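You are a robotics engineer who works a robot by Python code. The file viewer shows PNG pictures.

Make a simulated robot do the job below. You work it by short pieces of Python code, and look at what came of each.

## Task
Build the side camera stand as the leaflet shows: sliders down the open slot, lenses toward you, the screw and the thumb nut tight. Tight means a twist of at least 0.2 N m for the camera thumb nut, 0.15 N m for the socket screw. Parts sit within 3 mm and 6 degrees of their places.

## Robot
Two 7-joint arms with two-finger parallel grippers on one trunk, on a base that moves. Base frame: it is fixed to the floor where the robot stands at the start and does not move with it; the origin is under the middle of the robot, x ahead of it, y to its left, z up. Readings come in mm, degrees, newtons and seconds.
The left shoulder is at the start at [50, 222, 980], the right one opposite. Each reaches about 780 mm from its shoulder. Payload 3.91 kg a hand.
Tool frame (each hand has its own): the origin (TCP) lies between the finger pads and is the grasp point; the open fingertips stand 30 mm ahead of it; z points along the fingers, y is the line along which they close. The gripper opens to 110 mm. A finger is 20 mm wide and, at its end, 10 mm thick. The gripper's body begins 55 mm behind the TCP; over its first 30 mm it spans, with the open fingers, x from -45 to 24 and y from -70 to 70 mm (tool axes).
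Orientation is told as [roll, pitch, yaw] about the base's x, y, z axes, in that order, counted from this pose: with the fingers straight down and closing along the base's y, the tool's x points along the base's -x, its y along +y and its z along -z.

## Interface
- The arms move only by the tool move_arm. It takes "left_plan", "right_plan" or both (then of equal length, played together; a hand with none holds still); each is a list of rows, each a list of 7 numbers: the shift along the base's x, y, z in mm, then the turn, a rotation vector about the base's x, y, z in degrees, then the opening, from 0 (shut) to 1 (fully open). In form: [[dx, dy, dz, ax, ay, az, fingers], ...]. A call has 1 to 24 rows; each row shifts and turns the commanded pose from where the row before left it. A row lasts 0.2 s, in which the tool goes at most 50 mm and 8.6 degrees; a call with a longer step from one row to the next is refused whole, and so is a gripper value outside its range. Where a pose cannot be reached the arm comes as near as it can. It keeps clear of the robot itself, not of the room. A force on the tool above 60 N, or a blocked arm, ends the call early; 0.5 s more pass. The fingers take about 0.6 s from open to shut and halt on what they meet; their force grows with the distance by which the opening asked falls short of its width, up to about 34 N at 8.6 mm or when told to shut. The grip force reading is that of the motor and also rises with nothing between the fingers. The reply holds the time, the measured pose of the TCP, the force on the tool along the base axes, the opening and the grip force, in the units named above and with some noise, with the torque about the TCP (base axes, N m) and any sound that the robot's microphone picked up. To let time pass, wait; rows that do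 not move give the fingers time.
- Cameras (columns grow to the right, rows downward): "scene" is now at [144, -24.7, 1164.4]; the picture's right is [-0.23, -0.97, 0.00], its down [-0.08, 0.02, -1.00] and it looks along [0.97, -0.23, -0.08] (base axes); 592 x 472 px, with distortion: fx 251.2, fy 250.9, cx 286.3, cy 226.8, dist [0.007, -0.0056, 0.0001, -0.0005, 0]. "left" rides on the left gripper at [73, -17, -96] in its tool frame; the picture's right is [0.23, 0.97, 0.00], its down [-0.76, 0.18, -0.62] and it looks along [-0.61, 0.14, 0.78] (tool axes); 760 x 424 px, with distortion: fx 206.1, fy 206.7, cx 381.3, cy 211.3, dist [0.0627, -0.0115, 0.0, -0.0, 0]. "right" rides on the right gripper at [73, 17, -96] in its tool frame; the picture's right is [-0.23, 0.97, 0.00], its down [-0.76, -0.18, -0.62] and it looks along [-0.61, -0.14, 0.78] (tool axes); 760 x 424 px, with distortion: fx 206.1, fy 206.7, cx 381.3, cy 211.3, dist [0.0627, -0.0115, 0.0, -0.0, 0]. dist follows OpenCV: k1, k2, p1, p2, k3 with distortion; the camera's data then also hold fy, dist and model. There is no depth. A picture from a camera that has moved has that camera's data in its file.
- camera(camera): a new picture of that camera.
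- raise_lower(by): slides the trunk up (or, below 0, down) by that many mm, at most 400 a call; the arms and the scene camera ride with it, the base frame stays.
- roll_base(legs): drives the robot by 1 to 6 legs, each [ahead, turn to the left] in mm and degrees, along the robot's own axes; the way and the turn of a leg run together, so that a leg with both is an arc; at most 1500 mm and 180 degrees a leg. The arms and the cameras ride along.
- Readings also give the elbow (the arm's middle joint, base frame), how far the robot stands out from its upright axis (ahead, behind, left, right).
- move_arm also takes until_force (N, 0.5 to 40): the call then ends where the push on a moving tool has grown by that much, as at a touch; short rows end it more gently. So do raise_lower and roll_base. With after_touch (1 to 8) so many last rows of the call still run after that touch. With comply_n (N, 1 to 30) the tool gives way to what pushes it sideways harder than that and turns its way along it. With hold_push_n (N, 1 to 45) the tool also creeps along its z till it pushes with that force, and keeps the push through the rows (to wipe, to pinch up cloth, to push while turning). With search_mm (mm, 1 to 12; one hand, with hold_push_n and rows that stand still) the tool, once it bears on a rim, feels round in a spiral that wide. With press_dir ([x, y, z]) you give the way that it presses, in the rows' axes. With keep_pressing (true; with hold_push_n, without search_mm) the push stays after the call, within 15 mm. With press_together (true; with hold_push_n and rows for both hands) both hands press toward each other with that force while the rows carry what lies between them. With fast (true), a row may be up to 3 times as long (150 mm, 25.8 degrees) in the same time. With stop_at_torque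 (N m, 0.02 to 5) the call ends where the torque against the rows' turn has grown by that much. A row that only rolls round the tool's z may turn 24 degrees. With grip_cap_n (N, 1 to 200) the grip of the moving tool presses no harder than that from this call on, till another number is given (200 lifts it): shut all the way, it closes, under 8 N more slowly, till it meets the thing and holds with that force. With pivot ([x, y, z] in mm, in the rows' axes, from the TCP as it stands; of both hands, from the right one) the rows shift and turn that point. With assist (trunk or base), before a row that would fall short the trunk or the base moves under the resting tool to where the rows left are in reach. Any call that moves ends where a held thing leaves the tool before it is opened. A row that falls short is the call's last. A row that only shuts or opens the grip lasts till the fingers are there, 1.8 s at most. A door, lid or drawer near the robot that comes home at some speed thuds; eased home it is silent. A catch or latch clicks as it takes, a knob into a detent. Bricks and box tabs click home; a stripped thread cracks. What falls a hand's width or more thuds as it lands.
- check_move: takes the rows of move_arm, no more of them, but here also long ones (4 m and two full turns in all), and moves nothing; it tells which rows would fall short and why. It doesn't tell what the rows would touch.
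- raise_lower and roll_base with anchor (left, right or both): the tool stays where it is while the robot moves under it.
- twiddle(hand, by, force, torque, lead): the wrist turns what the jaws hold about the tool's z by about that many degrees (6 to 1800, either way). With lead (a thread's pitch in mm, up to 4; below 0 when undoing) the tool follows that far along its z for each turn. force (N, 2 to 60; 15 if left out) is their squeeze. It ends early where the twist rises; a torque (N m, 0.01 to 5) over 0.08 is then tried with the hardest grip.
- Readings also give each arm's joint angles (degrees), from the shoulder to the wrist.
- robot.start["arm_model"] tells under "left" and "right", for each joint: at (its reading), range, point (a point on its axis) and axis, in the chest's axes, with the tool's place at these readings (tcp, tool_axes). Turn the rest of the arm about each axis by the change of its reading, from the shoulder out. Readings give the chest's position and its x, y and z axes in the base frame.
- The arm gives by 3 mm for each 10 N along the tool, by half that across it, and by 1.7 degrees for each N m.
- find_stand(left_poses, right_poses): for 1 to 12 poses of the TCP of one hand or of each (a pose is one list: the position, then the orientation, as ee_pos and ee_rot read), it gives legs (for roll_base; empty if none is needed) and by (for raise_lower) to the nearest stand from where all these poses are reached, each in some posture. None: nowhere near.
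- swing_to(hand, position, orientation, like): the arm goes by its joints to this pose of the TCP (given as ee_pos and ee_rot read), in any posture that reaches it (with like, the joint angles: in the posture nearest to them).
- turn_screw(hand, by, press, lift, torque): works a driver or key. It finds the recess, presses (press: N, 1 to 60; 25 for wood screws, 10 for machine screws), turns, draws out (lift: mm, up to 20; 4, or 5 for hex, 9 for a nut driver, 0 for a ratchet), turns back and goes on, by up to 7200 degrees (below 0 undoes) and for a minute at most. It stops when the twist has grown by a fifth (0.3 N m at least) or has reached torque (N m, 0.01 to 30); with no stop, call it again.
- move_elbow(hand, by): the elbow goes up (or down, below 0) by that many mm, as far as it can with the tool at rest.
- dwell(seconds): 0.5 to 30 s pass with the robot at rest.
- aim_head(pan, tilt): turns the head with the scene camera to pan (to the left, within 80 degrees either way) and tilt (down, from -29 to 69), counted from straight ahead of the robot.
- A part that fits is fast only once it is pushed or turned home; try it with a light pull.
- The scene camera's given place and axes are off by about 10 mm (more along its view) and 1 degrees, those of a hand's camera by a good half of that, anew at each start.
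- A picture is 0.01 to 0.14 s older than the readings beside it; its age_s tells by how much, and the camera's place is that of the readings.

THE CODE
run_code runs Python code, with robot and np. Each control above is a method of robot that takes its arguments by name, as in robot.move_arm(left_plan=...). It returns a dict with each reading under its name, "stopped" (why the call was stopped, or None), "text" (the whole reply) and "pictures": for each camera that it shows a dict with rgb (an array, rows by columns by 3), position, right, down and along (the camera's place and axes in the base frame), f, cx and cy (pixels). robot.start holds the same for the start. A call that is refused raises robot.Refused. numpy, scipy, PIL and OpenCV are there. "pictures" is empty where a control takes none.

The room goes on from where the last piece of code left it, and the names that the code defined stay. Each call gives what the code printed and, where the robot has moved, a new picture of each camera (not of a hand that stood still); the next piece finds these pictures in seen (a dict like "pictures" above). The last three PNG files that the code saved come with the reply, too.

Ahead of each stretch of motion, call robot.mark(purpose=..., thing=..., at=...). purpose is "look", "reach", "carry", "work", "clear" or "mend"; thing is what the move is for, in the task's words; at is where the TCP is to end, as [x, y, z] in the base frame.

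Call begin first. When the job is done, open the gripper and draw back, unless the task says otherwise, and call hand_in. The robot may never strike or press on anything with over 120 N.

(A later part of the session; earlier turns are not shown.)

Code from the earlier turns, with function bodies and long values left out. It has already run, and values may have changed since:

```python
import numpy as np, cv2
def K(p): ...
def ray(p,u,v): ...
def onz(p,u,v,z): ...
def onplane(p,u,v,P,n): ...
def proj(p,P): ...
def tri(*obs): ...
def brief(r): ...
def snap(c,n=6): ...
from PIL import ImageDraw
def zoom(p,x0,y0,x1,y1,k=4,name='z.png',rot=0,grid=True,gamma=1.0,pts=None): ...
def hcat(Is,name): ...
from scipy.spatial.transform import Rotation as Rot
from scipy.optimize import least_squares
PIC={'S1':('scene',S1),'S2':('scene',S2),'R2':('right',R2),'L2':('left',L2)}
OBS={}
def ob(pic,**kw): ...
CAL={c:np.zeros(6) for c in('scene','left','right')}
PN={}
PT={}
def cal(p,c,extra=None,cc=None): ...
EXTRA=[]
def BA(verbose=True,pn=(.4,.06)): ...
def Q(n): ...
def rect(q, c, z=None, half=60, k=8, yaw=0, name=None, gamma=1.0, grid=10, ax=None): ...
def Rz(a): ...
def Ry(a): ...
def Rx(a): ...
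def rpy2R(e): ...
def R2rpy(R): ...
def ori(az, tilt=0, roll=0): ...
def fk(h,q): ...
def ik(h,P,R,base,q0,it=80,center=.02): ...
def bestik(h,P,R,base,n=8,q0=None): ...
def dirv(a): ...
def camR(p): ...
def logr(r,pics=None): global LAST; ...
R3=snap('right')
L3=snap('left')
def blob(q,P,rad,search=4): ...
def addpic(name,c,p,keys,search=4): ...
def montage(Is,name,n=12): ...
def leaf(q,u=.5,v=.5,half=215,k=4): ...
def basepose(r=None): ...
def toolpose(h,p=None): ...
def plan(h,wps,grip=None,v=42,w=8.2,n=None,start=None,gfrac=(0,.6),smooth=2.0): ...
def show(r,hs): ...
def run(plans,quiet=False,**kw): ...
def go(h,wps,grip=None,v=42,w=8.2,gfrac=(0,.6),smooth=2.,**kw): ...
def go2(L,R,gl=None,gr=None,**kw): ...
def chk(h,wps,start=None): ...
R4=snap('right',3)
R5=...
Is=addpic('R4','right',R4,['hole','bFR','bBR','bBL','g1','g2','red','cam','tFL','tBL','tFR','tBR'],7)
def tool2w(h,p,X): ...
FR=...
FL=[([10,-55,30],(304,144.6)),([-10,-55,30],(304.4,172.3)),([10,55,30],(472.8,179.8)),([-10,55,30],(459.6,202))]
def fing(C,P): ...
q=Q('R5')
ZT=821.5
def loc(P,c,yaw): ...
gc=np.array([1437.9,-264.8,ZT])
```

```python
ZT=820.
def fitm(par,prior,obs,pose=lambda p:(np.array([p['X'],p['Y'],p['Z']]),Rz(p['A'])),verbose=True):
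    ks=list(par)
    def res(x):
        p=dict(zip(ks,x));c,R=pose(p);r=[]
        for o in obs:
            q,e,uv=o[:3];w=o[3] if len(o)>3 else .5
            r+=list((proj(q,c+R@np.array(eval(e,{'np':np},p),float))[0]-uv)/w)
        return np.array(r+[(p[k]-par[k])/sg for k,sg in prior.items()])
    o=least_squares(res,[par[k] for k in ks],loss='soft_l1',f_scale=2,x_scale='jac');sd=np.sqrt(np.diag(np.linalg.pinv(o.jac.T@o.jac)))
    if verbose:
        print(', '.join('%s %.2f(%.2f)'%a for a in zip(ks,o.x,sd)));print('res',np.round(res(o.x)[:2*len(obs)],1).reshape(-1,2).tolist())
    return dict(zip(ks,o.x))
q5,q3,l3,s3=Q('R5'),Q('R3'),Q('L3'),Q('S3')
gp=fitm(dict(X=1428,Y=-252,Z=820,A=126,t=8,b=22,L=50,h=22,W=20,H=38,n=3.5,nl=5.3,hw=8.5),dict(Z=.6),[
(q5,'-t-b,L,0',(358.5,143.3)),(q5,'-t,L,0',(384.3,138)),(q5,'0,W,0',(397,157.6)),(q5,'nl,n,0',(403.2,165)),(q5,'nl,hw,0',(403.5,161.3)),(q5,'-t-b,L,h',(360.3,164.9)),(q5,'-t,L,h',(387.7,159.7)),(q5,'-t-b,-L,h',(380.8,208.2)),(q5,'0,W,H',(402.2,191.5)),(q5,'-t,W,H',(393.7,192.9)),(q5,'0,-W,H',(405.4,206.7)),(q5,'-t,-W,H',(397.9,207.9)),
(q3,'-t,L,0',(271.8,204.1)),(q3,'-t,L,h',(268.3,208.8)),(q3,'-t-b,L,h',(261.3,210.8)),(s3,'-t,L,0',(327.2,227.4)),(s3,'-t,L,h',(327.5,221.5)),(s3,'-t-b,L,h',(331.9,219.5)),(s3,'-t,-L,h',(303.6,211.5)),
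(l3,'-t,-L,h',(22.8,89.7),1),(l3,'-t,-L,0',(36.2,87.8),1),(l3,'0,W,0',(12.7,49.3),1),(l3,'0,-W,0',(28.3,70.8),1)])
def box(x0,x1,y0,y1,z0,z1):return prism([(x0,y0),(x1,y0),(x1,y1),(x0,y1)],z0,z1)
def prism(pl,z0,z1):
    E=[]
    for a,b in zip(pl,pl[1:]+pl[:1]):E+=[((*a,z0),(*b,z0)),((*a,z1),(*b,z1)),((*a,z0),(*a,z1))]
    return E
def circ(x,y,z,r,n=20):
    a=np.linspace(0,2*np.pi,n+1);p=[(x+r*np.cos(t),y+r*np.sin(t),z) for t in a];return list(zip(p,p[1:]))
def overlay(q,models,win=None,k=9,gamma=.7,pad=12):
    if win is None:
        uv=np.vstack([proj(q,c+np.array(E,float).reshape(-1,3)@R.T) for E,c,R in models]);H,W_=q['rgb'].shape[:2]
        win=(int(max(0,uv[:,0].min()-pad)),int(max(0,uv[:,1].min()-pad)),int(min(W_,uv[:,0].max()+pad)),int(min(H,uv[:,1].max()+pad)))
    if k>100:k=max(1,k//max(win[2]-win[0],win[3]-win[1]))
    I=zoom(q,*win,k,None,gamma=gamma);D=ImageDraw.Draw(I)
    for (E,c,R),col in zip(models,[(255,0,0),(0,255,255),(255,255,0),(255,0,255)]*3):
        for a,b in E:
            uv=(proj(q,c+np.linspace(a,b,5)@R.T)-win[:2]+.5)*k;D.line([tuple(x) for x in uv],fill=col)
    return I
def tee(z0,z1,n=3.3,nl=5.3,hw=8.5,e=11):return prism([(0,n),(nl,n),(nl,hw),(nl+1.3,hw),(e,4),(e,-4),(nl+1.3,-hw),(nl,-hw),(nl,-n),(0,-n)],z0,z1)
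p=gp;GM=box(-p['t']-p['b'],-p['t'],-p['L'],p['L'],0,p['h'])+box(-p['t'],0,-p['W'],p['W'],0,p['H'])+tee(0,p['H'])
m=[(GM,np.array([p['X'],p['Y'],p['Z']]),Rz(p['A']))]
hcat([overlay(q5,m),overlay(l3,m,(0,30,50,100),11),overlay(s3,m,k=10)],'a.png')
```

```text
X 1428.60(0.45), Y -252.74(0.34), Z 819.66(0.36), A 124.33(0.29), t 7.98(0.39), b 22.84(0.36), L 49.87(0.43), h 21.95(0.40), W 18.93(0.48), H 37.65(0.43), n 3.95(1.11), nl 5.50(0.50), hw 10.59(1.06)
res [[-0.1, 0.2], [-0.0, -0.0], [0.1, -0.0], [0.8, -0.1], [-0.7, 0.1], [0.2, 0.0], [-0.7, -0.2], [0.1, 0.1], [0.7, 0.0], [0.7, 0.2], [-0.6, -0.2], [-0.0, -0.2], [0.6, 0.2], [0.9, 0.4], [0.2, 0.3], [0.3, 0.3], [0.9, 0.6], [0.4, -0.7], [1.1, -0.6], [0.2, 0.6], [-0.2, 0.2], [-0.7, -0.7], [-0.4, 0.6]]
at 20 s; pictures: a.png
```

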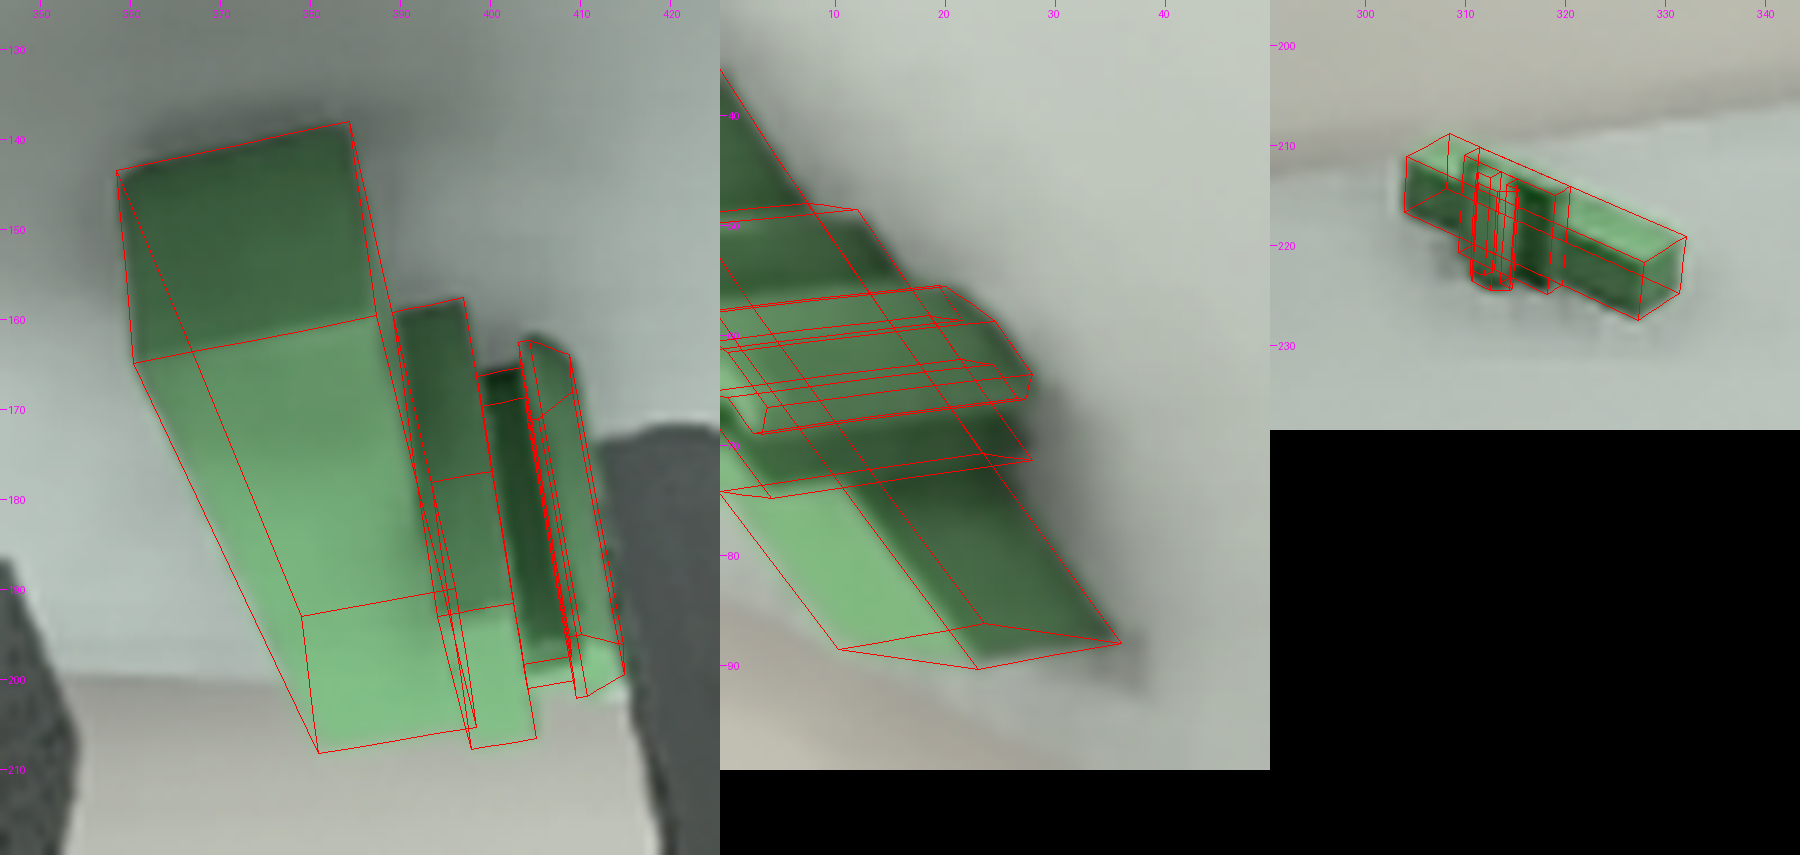

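```python
Gc=np.array([1428.6,-252.7,820]);GA=124.3
Rg=ori(GA-90,30);Pg=Gc+Rz(GA)@[-19.4,33.5,8.5]-30*Rg[:,2]
robot.mark(purpose="reach",thing="green slider",at=Pg.tolist())
r=go('right',[(Pg,Rg)],v=15);print(Pg,R2rpy(Rg))
R6=snap('right');q=cal(R6,'right')
overlay(q,m,k=6,pad=25).save('a.png')
```

```text
right P [1399.7 -296.8  855.6] rpy [-0.06, -29.74, 34.47] F [-0.2, -0.2, 0.3] M [-0.01, 0.0, 0.02] gap 45.0 grip 0.0 q [83, 56, -114, 25, -41, 52, 131]
    None ["right joints allow a turn about the tool's z of: [40.0, -300.0]"]
[1399.5 -296.1  854.5] [  0.  -30.   34.3]
at 22 s; pictures: scene, right, a.png
```

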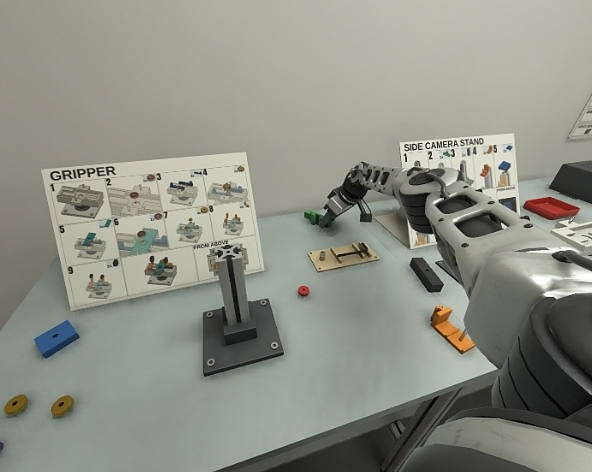

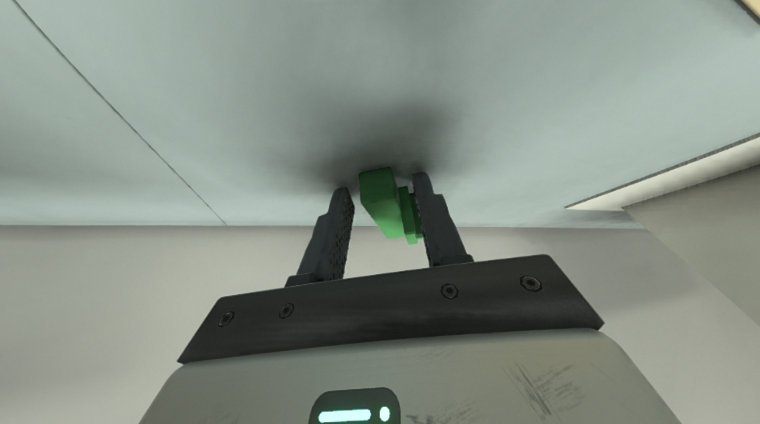

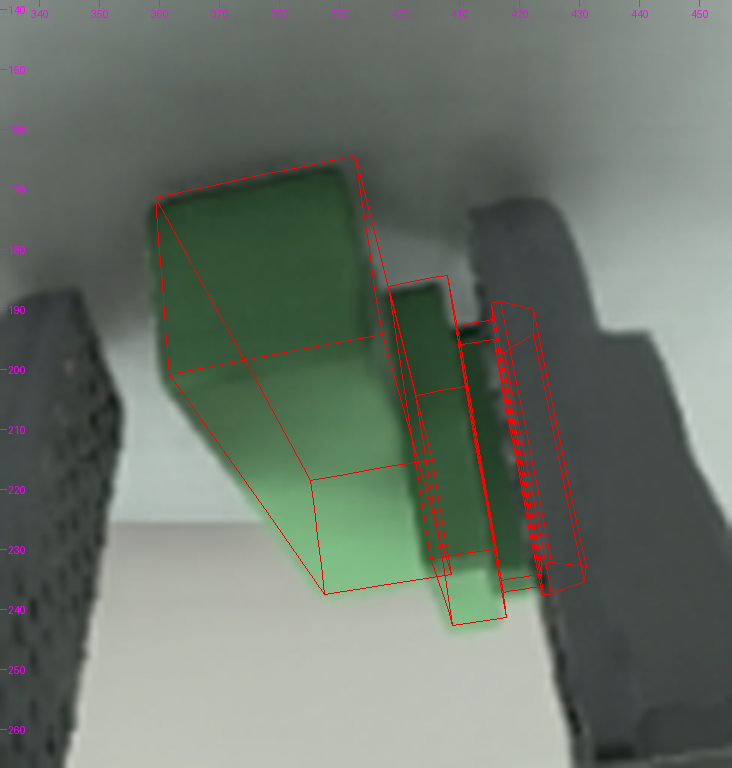

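```python
def grip(h,g,**kw):return run({h:[[0,0,0,0,0,0,g]]},**kw)
r=grip('right',0)
R7=snap('right');Pt,Rt=toolpose('right',R7)
overlay(cal(R7,'right'),m,k=8,pad=25).save('a.png')
PA=4.1
for a,b in(('bFL','bBL'),('bFR','bBR')):v=PT[b]-PT[a];print(np.degrees(np.arctan2(v[1],v[0])))
for a,b in(('bFR','bFL'),('bBR','bBL'),('tFR','tFL')):v=PT[b]-PT[a];print(np.degrees(np.arctan2(v[1],v[0]))-90)
HOLD={'right':(Rt.T@(Gc-Pt),Rt.T@Rz(GA))}
def tcp_for(h,c,R):
    t,Ro=HOLD[h];Rt=R@Ro.T;return np.array(c)-Rt@t,Rt
def post(x,y,z):return PT['hole']+Rz(PA)@[x,y,z]
Pa,Ra=tcp_for('right',post(-20.5,0,14),Rz(PA));print(Pa,R2rpy(Ra))
W=[(Pt+[-12,-3,50],Rt,25),([1240,-170,1070],ori(-25,30)),(Pa+[10,-10,45],Ra),(Pa,Ra,20)]
chk('right',W)
def simik(h,rows,q0=None,every=3,b=None):
    P,R=toolpose(h);q=np.array(LAST[h+'_joint angles']) if q0 is None else q0;b=basepose() if b is None else b
    for i,rw in enumerate(rows):
        P=P+rw[:3];R=Rot.from_rotvec(np.radians(rw[3:6])).as_matrix()@R
        q,ep,er,el=ik(h,P,R,b,q,it=40)
        if i%every==0 or i==len(rows)-1:print(i,P,np.round(q).astype(int),'%.1f %.1f'%(ep,er),'elbow',el,'wrist',P-190*R[:,2])
simik('right',plan('right',W))
```

```text
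right P [1399.6 -296.6  855.6] rpy [-0.06, -29.79, 34.51] F [0.0, 0.4, -0.2] M [0.01, -0.02, 0.01] gap 22.2 grip 33.7 q [83, 56, -114, 25, -41, 52, 131]
    None ['left_mean force: [0.14, -0.05, -0.11]', 'right_mean force: [-0.24, 0.06, -0.08]', "right joints allow a turn about the tool's z of: [40.0, -300.0]"]
4.076059628717382
4.131255693784244
4.055233501632543
4.019274583913784
4.1215461150889325
[1029.6   54.  1065.6] [ -0.1 -29.8 -85.7]
right hand would fall short: row 8, 9, 10, 11, 12, 13, 14, 15, 16, 17, 18, 19, 20, 21 (row 8: joint 5, 7 at its end (1 is at the shoulder); short by 32.0 mm and 8.0 degrees; another posture of the arm reaches the last pose; with assist the robot looks for a place from which the rows are in reach)
0 [1398.2 -297.   861.5] [  83   57 -110   26  -46   53  133] 0.0 0.0 elbow [1040.7 -318.3 1091. ] wrist [1320.3 -350.3 1026.4]
3 [1371.7 -285.5  923.1] [  98   71 -110   56  -72   53  162] 0.0 0.0 elbow [1006.5 -378.8 1128.2] wrist [1288.2 -329.7 1087.9]
6 [1313.4 -234.5  988.2] [ 123   58 -147   50  -49   56  172] 72.2 13.9 elbow [1020.9 -339.6 1193.1] wrist [1219.  -241.9 1152.9]
9 [1254.8 -182.8 1053. ] [ 109   35 -147    2  -41   90  172] 146.4 27.2 elbow [1059.  -217.8 1184.1] wrist [1165.  -151.9 1217.5]
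12 [1182.1 -108.1 1081.8] [ 115   29 -147    2  -53   99  172] 220.2 50.6 elbow [1050.2 -192.1 1216.5] wrist [1112.2  -44.  1246.4]
15 [1104.3  -25.1 1097.5] [ 123   16 -147    2  -80  115  172] 299.6 70.7 elbow [1021.6 -136.4 1263.5] wrist [1066.1   61.4 1262.3]
18 [1039.3   44.2 1099.5] [ 125    2 -147    2 -105  115  172] 370.0 85.9 elbow [ 987.7  -70.9 1275.1] wrist [1031.4  138.3 1264.4]
21 [1029.6   54.  1065.6] [ 121    2 -147    2 -101  115  172] 382.2 89.6 elbow [ 996.4  -67.8 1259.3] wrist [1022.7  148.2 1230.5]
at 23 s; pictures: scene, right, a.png
```

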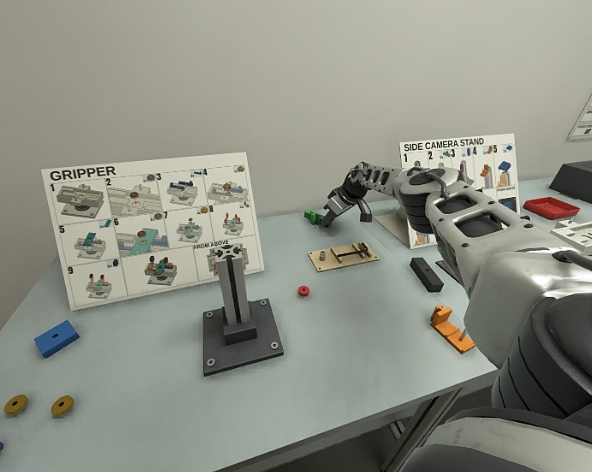

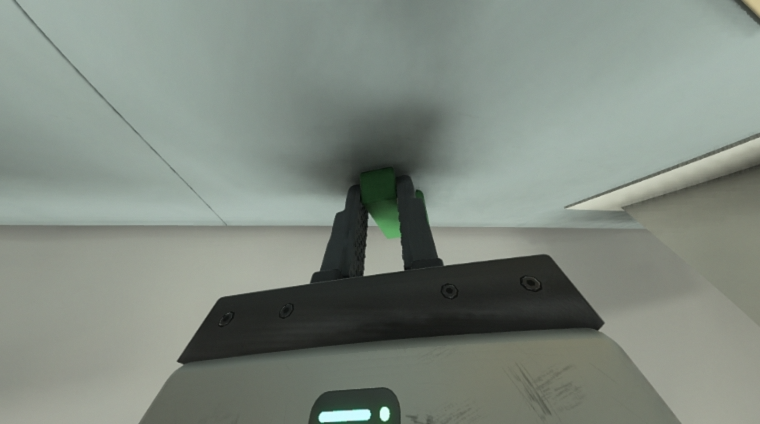

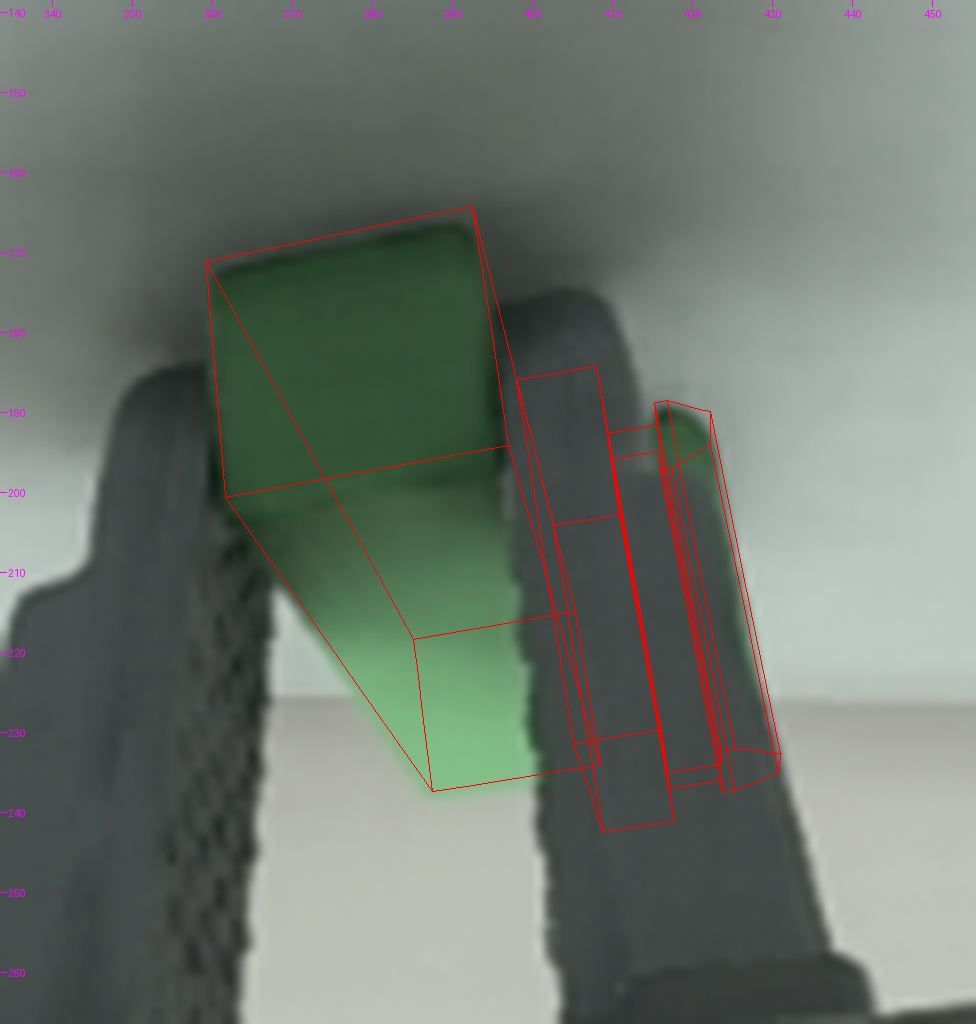

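```python
l2,s2,q2=Q('L2'),Q('S2'),Q('R2')
pp=fitm(dict(X=945,Y=355,Z=820,A=-25,b=26,W=15,H=70),dict(Z=.3),[
(l3,'-b,-W,0',(421,89.7)),(l3,'0,-W,0',(410.4,94)),(l3,'-b,-W,H',(426,96.5)),(l3,'-b,W,H',(428,108.5)),(l3,'0,W,H',(416,113)),(l3,'0,-W,H',(414,101.2)),
(l2,'-b,-W,0',(506,122.8)),(l2,'-b,-W,H',(521,132.8)),(l2,'-b,W,H',(524.7,139.7)),(l2,'0,W,H',(513,147.4)),(l2,'0,-W,H',(509.5,140.3)),(l2,'0,-W,0',(496,130.3)),
(s2,'-b,-W,0',(20,376.6)),(s2,'0,-W,0',(35.4,364.2)),(s2,'0,-W,H',(15.8,341.5)),(s2,'0,W,H',(8,336.9))])
PM=box(-pp['b'],0,-pp['W'],pp['W'],0,pp['H'])+tee(0,pp['H'])
mp=[(PM,np.array([pp['X'],pp['Y'],pp['Z']]),Rz(pp['A']))]
hcat([overlay(q,mp,k=450) for q in(l3,l2,s2,q3)],'a.png')
W=[(Pt+[-14,-3,55],Rt,25),([1290,-240,1030],ori(10,15,100)),([1170,-110,1100],ori(-50,15,240)),(Pa+[5,-5,40],Ra),(Pa,Ra,20)]
chk('right',W);simik('right',plan('right',W))
# collar top
print(tri((s2,210.5,293.2),(l2,363.9,139.7),(q2,544,171.5)),tri((s2,236.8,289.2),(l2,338.7,134.2),(q2,516,177.5)))
```

```text
X 948.21(0.32), Y 350.26(0.47), Z 820.05(0.29), A -29.32(0.91), b 23.69(0.42), W 10.94(0.34), H 67.18(0.81)
res [[0.2, 0.7], [-0.0, 0.1], [0.3, 0.7], [0.0, 0.6], [0.6, -0.1], [0.2, 0.2], [-0.3, -0.5], [-0.7, -1.1], [-0.0, -0.4], [0.6, -0.4], [-0.8, -0.0], [-0.2, -0.6], [0.0, -0.1], [0.0, 0.6], [-0.2, -1.0], [0.5, -0.1]]
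every row is in reach
0 [1398.  -296.9  861.9] [  84   57 -110   27  -46   53  133] 0.0 0.0 elbow [1040.5 -318.9 1091.4] wrist [1320.1 -350.3 1026.8]
3 [1378.5 -295.   919. ] [  94   67 -106   45  -65   58  141] 0.0 0.0 elbow [1018.3 -362.2 1121.4] wrist [1304.6 -347.1 1086.1]
6 [1348.9 -276.7  956.4] [  98   71 -100   57  -79   68  130] 0.0 0.0 elbow [1006.3 -378.8 1131.5] wrist [1288.9 -319.1 1131.6]
9 [1319.2 -258.2  993.5] [102  72 -95  67 -88  79 117] 0.0 0.0 elbow [1000.1 -386.1 1139. ] wrist [1268.3 -285.1 1174.6]
12 [1289.  -237.8 1029. ] [106  73 -94  76 -94  89 103] 0.0 0.0 elbow [ 998.  -387.4 1147.8] wrist [1241.9 -247.1 1212.9]
15 [1254. -201. 1051.] [111  70 -96  83 -93  97  88] 0.0 0.0 elbow [1003.7 -377.7 1160.8] wrist [1217.1 -198.9 1237.4]
18 [1218.6 -162.6 1071.7] [ 119   65 -102   89  -89  103   74] 0.0 0.0 elbow [1010.4 -361.1 1183.7] wrist [1188.1 -146.1 1258.5]
21 [1183.1 -124.2 1092.3] [ 127   58 -110   94  -83  105   60] 0.0 0.0 elbow [1013.7 -337.7 1216.8] wrist [1153.   -92.1 1277.2]
24 [1146.4  -82.3 1101. ] [ 131   49 -115   95  -75  106   45] 0.0 0.0 elbow [1015.7 -302.7 1249.4] wrist [1125.1  -37.8 1284.5]
27 [1109.   -38.3 1102.5] [ 133   39 -119   94  -65  106   28] 0.0 0.0 elbow [1015.4 -254.9 1276.4] wrist [1099.8   21.2 1282.8]
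30 [1071.5    5.7 1104.1] [ 133   27 -121   91  -57  107   10] 0.0 0.0 elbow [1006.7 -198.7 1298. ] wrist [1067.4   82.9 1277.7]
33 [1036.9   46.2 1099.9] [ 133   15 -122   87  -51  107   -8] 0.0 0.0 elbow [ 990.4 -143.4 1310. ] wrist [1030.5  139.1 1265.5]
36 [1029.6   54.  1065.6] [ 130   14 -123   89  -53  104   -6] 0.0 0.0 elbow [ 997.3 -131.6 1297.5] wrist [1022.7  148.2 1230.5]
(array([1037.3,   34.8,  860.9]), [1.0, 0.8, 0.7]) (array([1040.9,  -22.8,  862.5]), [0.4, 0.4, 0.1])
at 23 s; pictures: scene, a.png
```

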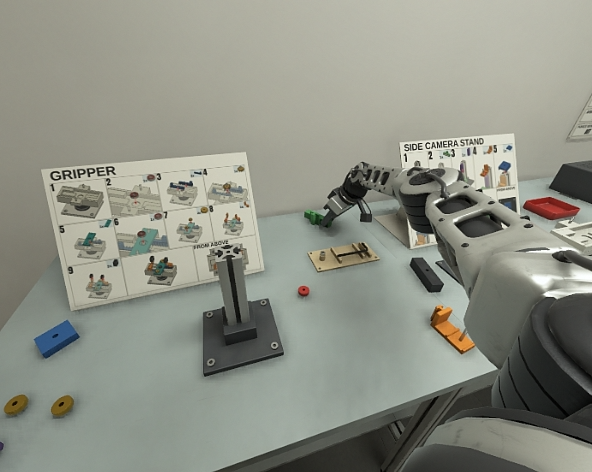

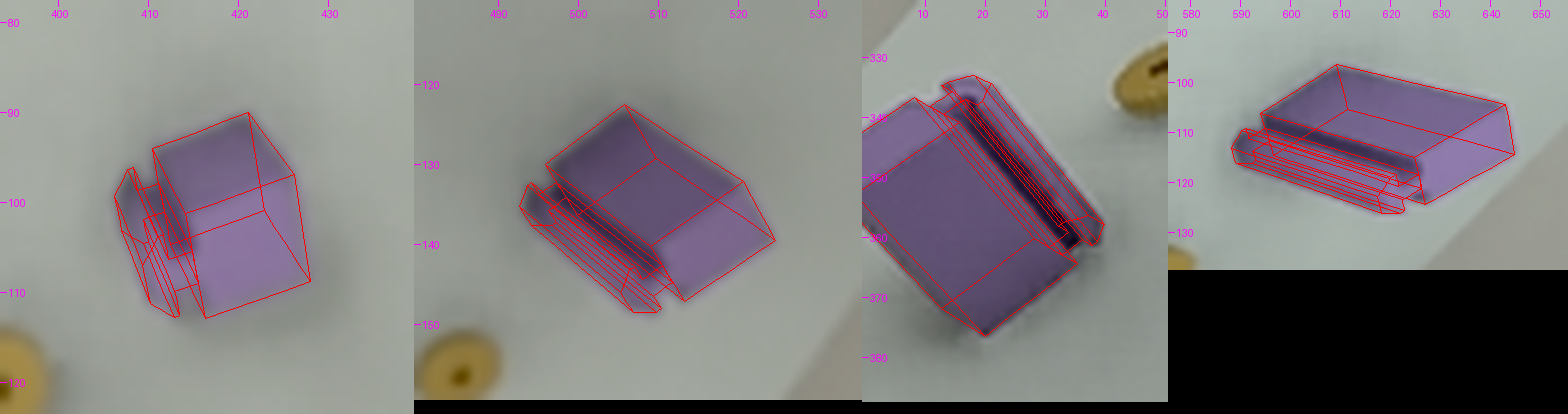

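```python
Pc=np.array([948.2,350.3,820]);PAng=-29.3
b=basepose()
for roll in(180,0):
    Rp=ori(PAng,12,roll);Pp=Pc+Rz(PAng)@[-13.5,0,38]-30*Rp[:,2]
    Rq=ori(PA,12,roll);Pq=post(-20.5-13.5,0,38+12)-30*Rq[:,2]
    WL=[(Pp+[0,0,90],Rp),(Pp,Rp),(Pp+[0,0,100],Rp),(Pq+[0,30,30],Rq),(Pq,Rq),(Pq-[0,0,128],Rq)]
    print(roll);simik('left',plan('left',WL),every=5)
```

```text
180
0 [ 964.9  281.5 1244.9] [ 132   14 -100   57  125 -112   49] 0.0 0.0 elbow [ 709.1  341.1 1313.9] wrist [ 964.6  282.1 1434.9]
5 [ 954.1  306.3 1160.2] [ 128   27 -104   77  125  -98   89] 0.0 0.0 elbow [ 678.3  396.9 1282.3] wrist [ 948.6  320.7 1349.5]
10 [ 942.8  332.7 1070.3] [ 118   38 -104   92  116  -86  131] 0.0 0.0 elbow [ 649.9  441.6 1230.9] wrist [ 924.   354.9 1258.1]
15 [931.8 358.  976.1] [ 111   46 -110  101  106  -72  169] 0.0 0.0 elbow [ 624.3  464.1 1191.5] wrist [ 898.4  377.9 1162.1]
20 [935.2 346.7 985.3] [ 123   41 -124  102  114  -64  172] 0.0 0.0 elbow [ 630.8  446.5 1235.7] wrist [ 900.3  365.3 1171.1]
25 [ 990.   172.9 1066.9] [ 150   -1 -145   93  164  -50  172] 25.7 7.2 elbow [ 695.1  255.3 1367.1] wrist [ 951.1  179.8 1252.8]
30 [1033.3   11.2 1086.6] [ 132  -23 -136   44  164  -78  172] 97.1 28.7 elbow [ 793.1  179.5 1285.5] wrist [ 993.9    8.3 1272.4]
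34 [1033.3    5.5  967.4] [ 121  -23 -140   58  164  -55  172] 89.8 29.8 elbow [ 816.3  194.1 1244.5] wrist [ 993.9    2.7 1153.2]
0
0 [ 964.3  282.9 1240. ] [ 132   15 -100   59  125 -111   46] 0.0 0.0 elbow [ 706.8  346.1 1311.7] wrist [ 962.5  282.8 1430. ]
5 [ 942.4  333.5 1067.6] [ 116   39 -100   95  110  -87   15] 0.0 0.0 elbow [ 648.9  445.4 1223. ] wrist [ 916.7  342.5 1255.6]
10 [931.  360.  911.9] [ 93  48 -98 102  92 -72  -7] 0.0 0.0 elbow [ 625.2  473.1 1128. ] wrist [ 896.5  379.3 1097.8]
15 [ 965.2  251.6 1033.4] [106  32 -91 101 101 -83  22] 0.0 0.0 elbow [ 695.3  433.2 1192. ] wrist [ 927.6  263.9 1219.3]
20 [1023.    68.1 1111.2] [119  -4 -90  76 109 -88  52] 0.0 0.0 elbow [ 790.7  279.5 1261. ] wrist [ 983.5   67.6 1297.1]
25 [1033.3    5.5  978.2] [106 -15 -97  76  97 -78  65] 0.0 0.0 elbow [ 830.1  238.7 1192.6] wrist [ 993.9    2.7 1164. ]
26 [1033.3    5.5  967.4] [104 -15 -97  76  94 -78  66] 0.0 0.0 elbow [ 832.3  240.2 1182.2] wrist [ 993.9    2.7 1153.2]
at 23 s; pictures: none, as the robot has not moved
```

```python
Rp=ori(PAng,20);Pp=Pc+Rz(PAng)@[-13.5,0,36]-30*Rp[:,2]
rowsR=plan('right',W);rowsL=plan('left',[(Pp-75*Rp[:,2],Rp)],0.42,n=19);rowsL+=[[0,0,0,0,0,0,.42]]*(len(rowsR)-19)
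robot.mark(purpose="carry",thing="green slider",at=Pa.tolist())
r=run({'left':rowsL[:19],'right':rowsR[:19]})
if not r['stopped']:
    R8=snap('right',3);L8=snap('left')
    r=run({'right':rowsR[19:]})
    R9=snap('right');S9=snap('scene')
```

```text
left P [904.7 375.8 954.8] rpy [-0.11, -19.73, -29.16] F [-0.2, -0.2, -0.5] M [0.0, 0.03, -0.01] gap 47.9 grip 0.2 q [105, 58, -106, 109, 100, -65, -11]
right P [1219.4 -161.3 1072.3] rpy [0.98, 10.3, 157.6] F [0.0, -0.6, 0.0] M [0.0, -0.02, 0.04] gap 22.2 grip 34.1 q [131, 63, -120, 89, -83, 96, 74]
    None ["left joints allow a turn about the tool's z of: [160.0, -180.0]", "right joints allow a turn about the tool's z of: [100.0, -240.0]"]
right P [1030.    55.1 1064.5] rpy [0.02, -29.98, -85.89] F [0.3, -0.1, -1.7] M [0.06, 0.01, -0.02] gap 22.2 grip 33.5 q [129, 14, -122, 90, -53, 104, -5]
    None ["right joints allow a turn about the tool's z of: [190.0, -170.0]"]
at 31 s; pictures: scene, right, left
```

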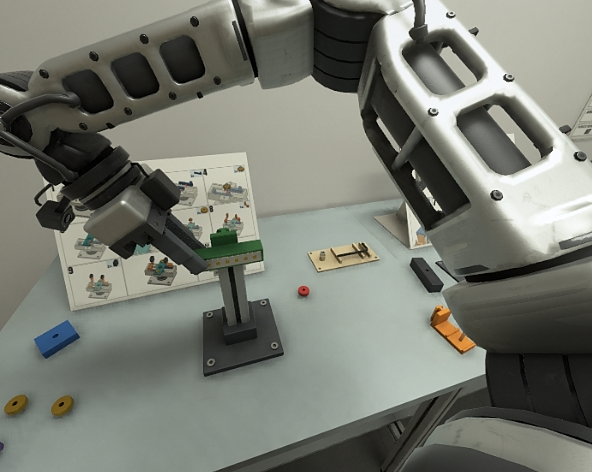

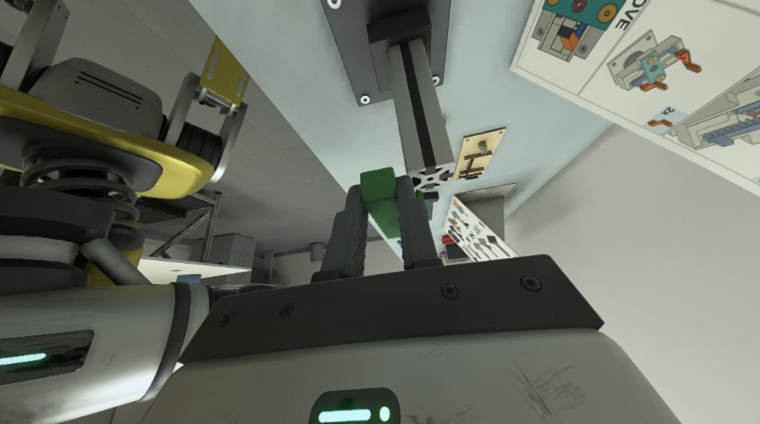

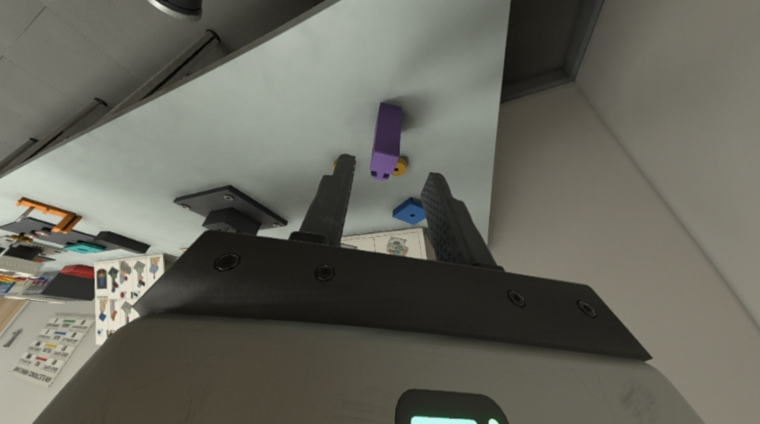

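```python
slot=[(-20,4.1),(-15.6,4.1),(-15.6,10),(-13.5,10),(-7.8,4.5),(-7.8,-4.5),(-13.5,-10),(-15.6,-10),(-15.6,-4.1),(-20,-4.1)]
def poly(pl,z):return [((*a,z),(*b,z)) for a,b in zip(pl,pl[1:]+pl[:1])]
POSTM=poly(slot+[(-20,-20),(20,-20),(20,20),(-20,20)],0)+circ(0,0,0,2.5)+[((x,y,0),(x,y,-154)) for x,y in[(-20,20),(20,20),(-20,-20),(20,-20),(-20,4.1),(-20,-4.1)]]
def held(h,p=None):
    P,R=toolpose(h,p);t,Ro=HOLD[h];return P+R@t,R@Ro
GM=box(-30.2,-8,-50,50,0,22)+box(-8,0,-19,19,0,38)+tee(0,38)
c,Rh=held('right');print(loc(c,PT['hole'],PA),Rot.from_matrix(Rz(PA).T@Rh).as_euler('xyz',degrees=True))
m=[(GM,c,Rh),(POSTM,PT['hole'],Rz(PA))]
q9=cal(R9,'right');s9=cal(S9,'scene')
hcat([overlay(q9,m,(350,145,465,245),8),overlay(q9,[],(350,145,465,245),8)],'a.png')
hcat([overlay(s9,m,(190,220,275,300),10),overlay(s9,[],(190,220,275,300),10)],'b.png')
Is=addpic('R9','right',R9,['hole','bFR','tFL','tBL'],5);montage(Is,'c.png')
```

```text
[-20.1   0.9  13. ] [-0.2 -0.1 -0.2]
at 31 s; pictures: a.png, b.png, c.png
```

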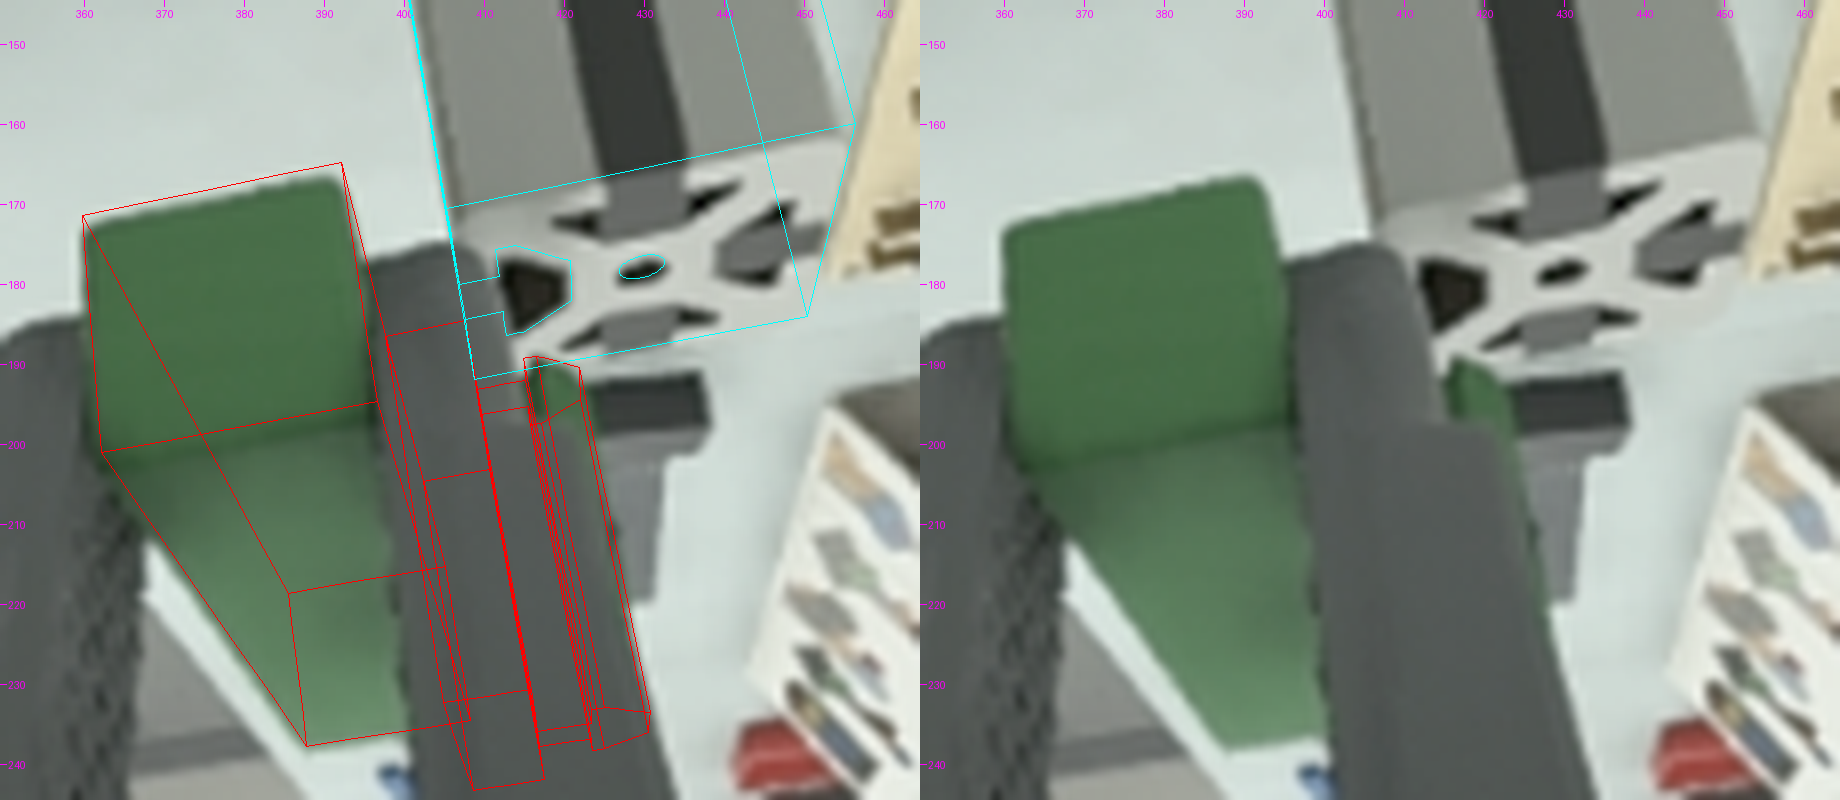

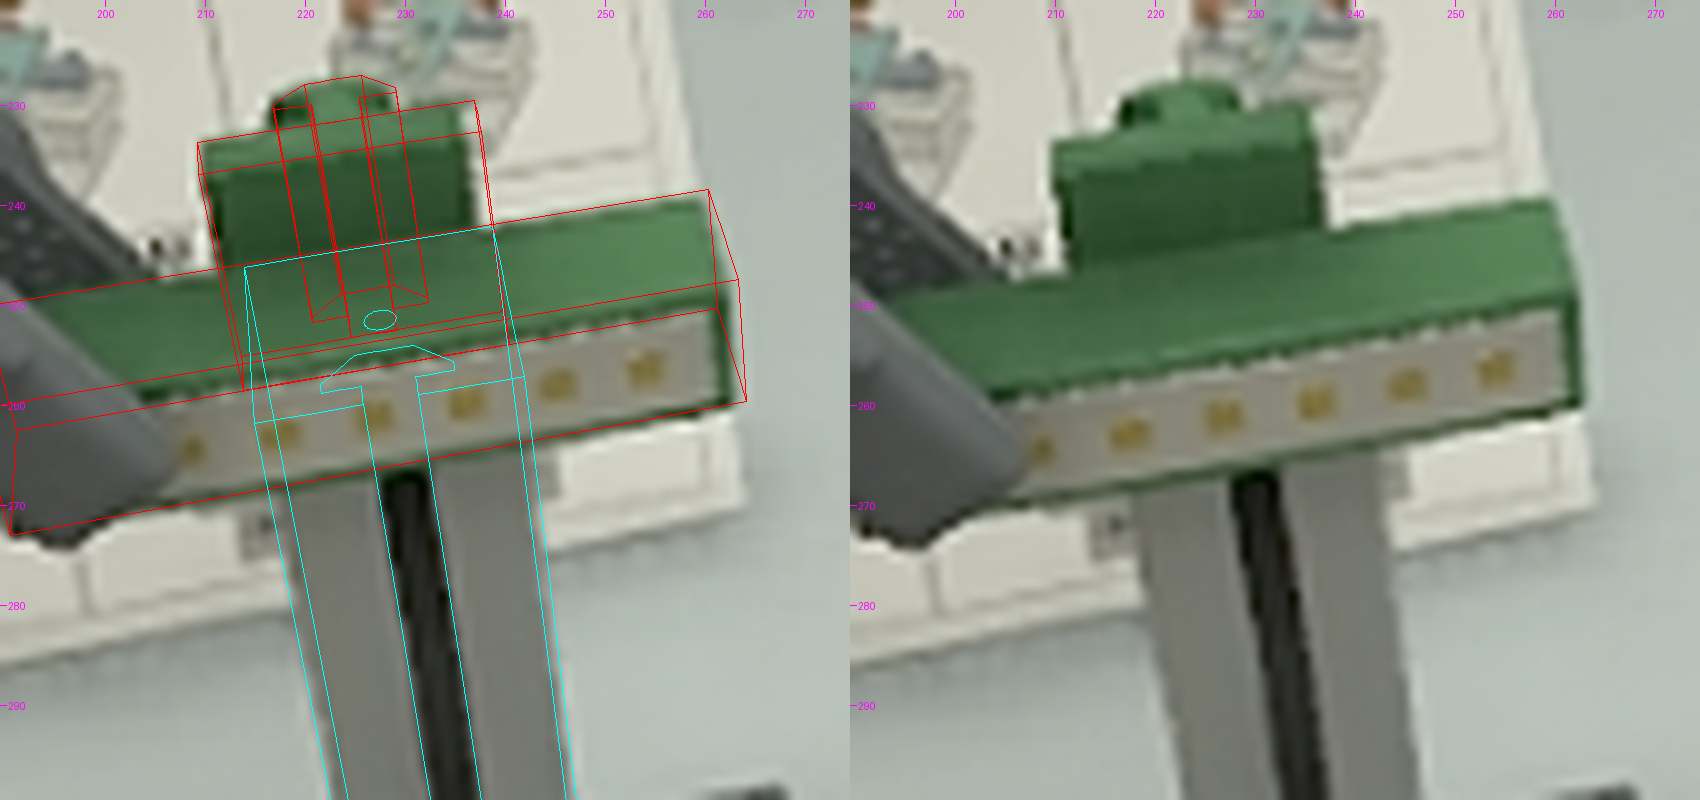

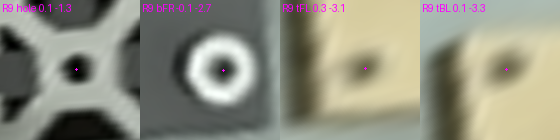

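```python
def shift_hold(h,d):
    P,R=toolpose(h);t,Ro=HOLD[h];HOLD[h]=(t+R.T@(Rz(PA)@np.array(d,float)),Ro)
def where(h):
    c,Rh=held(h);print('  held at',np.round(loc(c,PT['hole'],PA),2).tolist(),np.round(Rot.from_matrix(Rz(PA).T@Rh).as_euler('xyz',degrees=True),2).tolist(),'Floc',Rz(PA).T@LAST[h+'_wrist_force'])
shift_hold('right',[0,.6,0])
robot.mark(purpose="carry",thing="green slider",at=tcp_for('right',post(-20.6,0,-154),Rz(PA))[0].tolist())
r=go('right',[tcp_for('right',post(-20.7,0,3),Rz(PA))],v=6);where('right')
R10=snap('right');S10=snap('scene');c,Rh=held('right')
GM=box(-30.2,-8,-49,49,0,22)+box(-8,0,-18,18,0,38)+tee(0,38)
m=[(GM,c,Rh),(POSTM,PT['hole'],Rz(PA))]
hcat([overlay(cal(R10,'right'),[],(395,160,445,210),16),overlay(cal(S10,'scene'),m,(195,225,270,295),12)],'a.png')
```

```text
right P [1029.2   52.7 1053.9] rpy [0.06, -29.96, -85.57] F [0.7, -0.4, -0.5] M [0.05, 0.01, -0.02] gap 22.2 grip 33.9 q [128, 15, -122, 91, -54, 103, -5]
    None ["right joints allow a turn about the tool's z of: [190.0, -170.0]"]
  held at [-20.8, -0.74, 2.44] [-0.17, -0.1, 0.17] Floc [ 0.7 -0.4 -0.5]
at 33 s; pictures: scene, right, a.png
```

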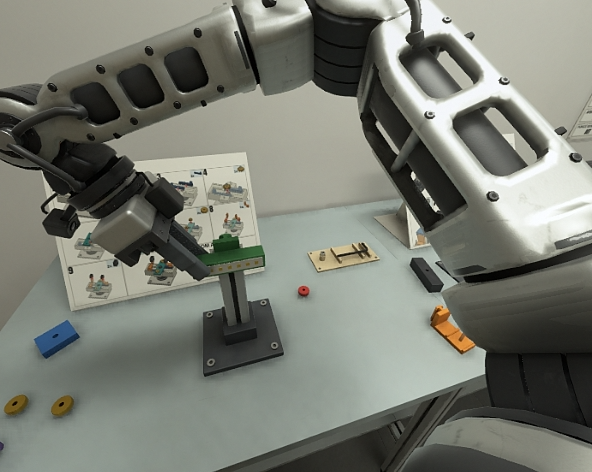

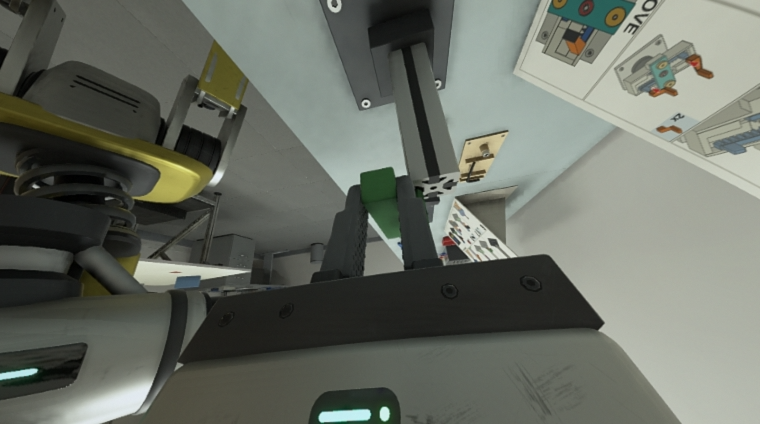

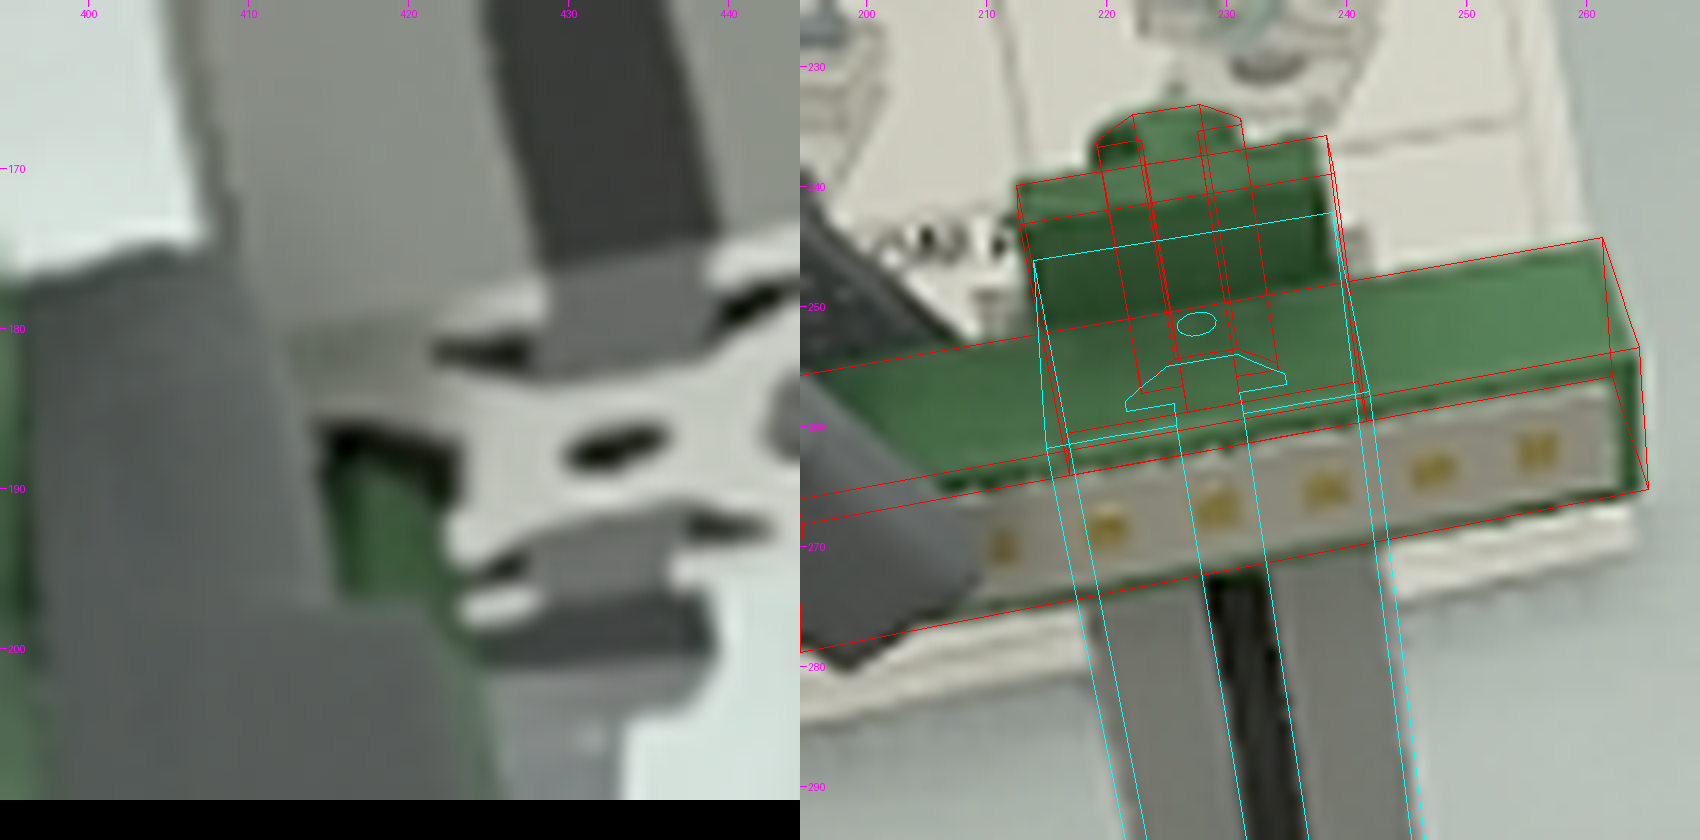

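```python
def rel(h,d,v=4,rot=None,**kw):
    P,R=toolpose(h);return go(h,[(P+Rz(PA)@np.array(d,float),R if rot is None else rot@R)],v=v,**kw)
r=rel('right',[0,.3,-18],v=2.5,until_force=4);where('right')
R11=snap('right',3);overlay(cal(R11,'right'),[],(350,150,460,250),8).save('a.png')
```

```text
right P [1029.8   53.2 1037.4] rpy [-0.01, -29.91, -85.43] F [-1.1, 0.3, 0.4] M [0.07, -0.01, 0.02] gap 22.2 grip 33.3 q [127, 15, -123, 92, -55, 101, -4]
    None ["right joints allow a turn about the tool's z of: [190.0, -170.0]"]
  held at [-20.15, -0.14, -14.1] [-0.12, -0.05, 0.29] Floc [-1.1  0.4  0.4]
at 35 s; pictures: scene, right, a.png
```

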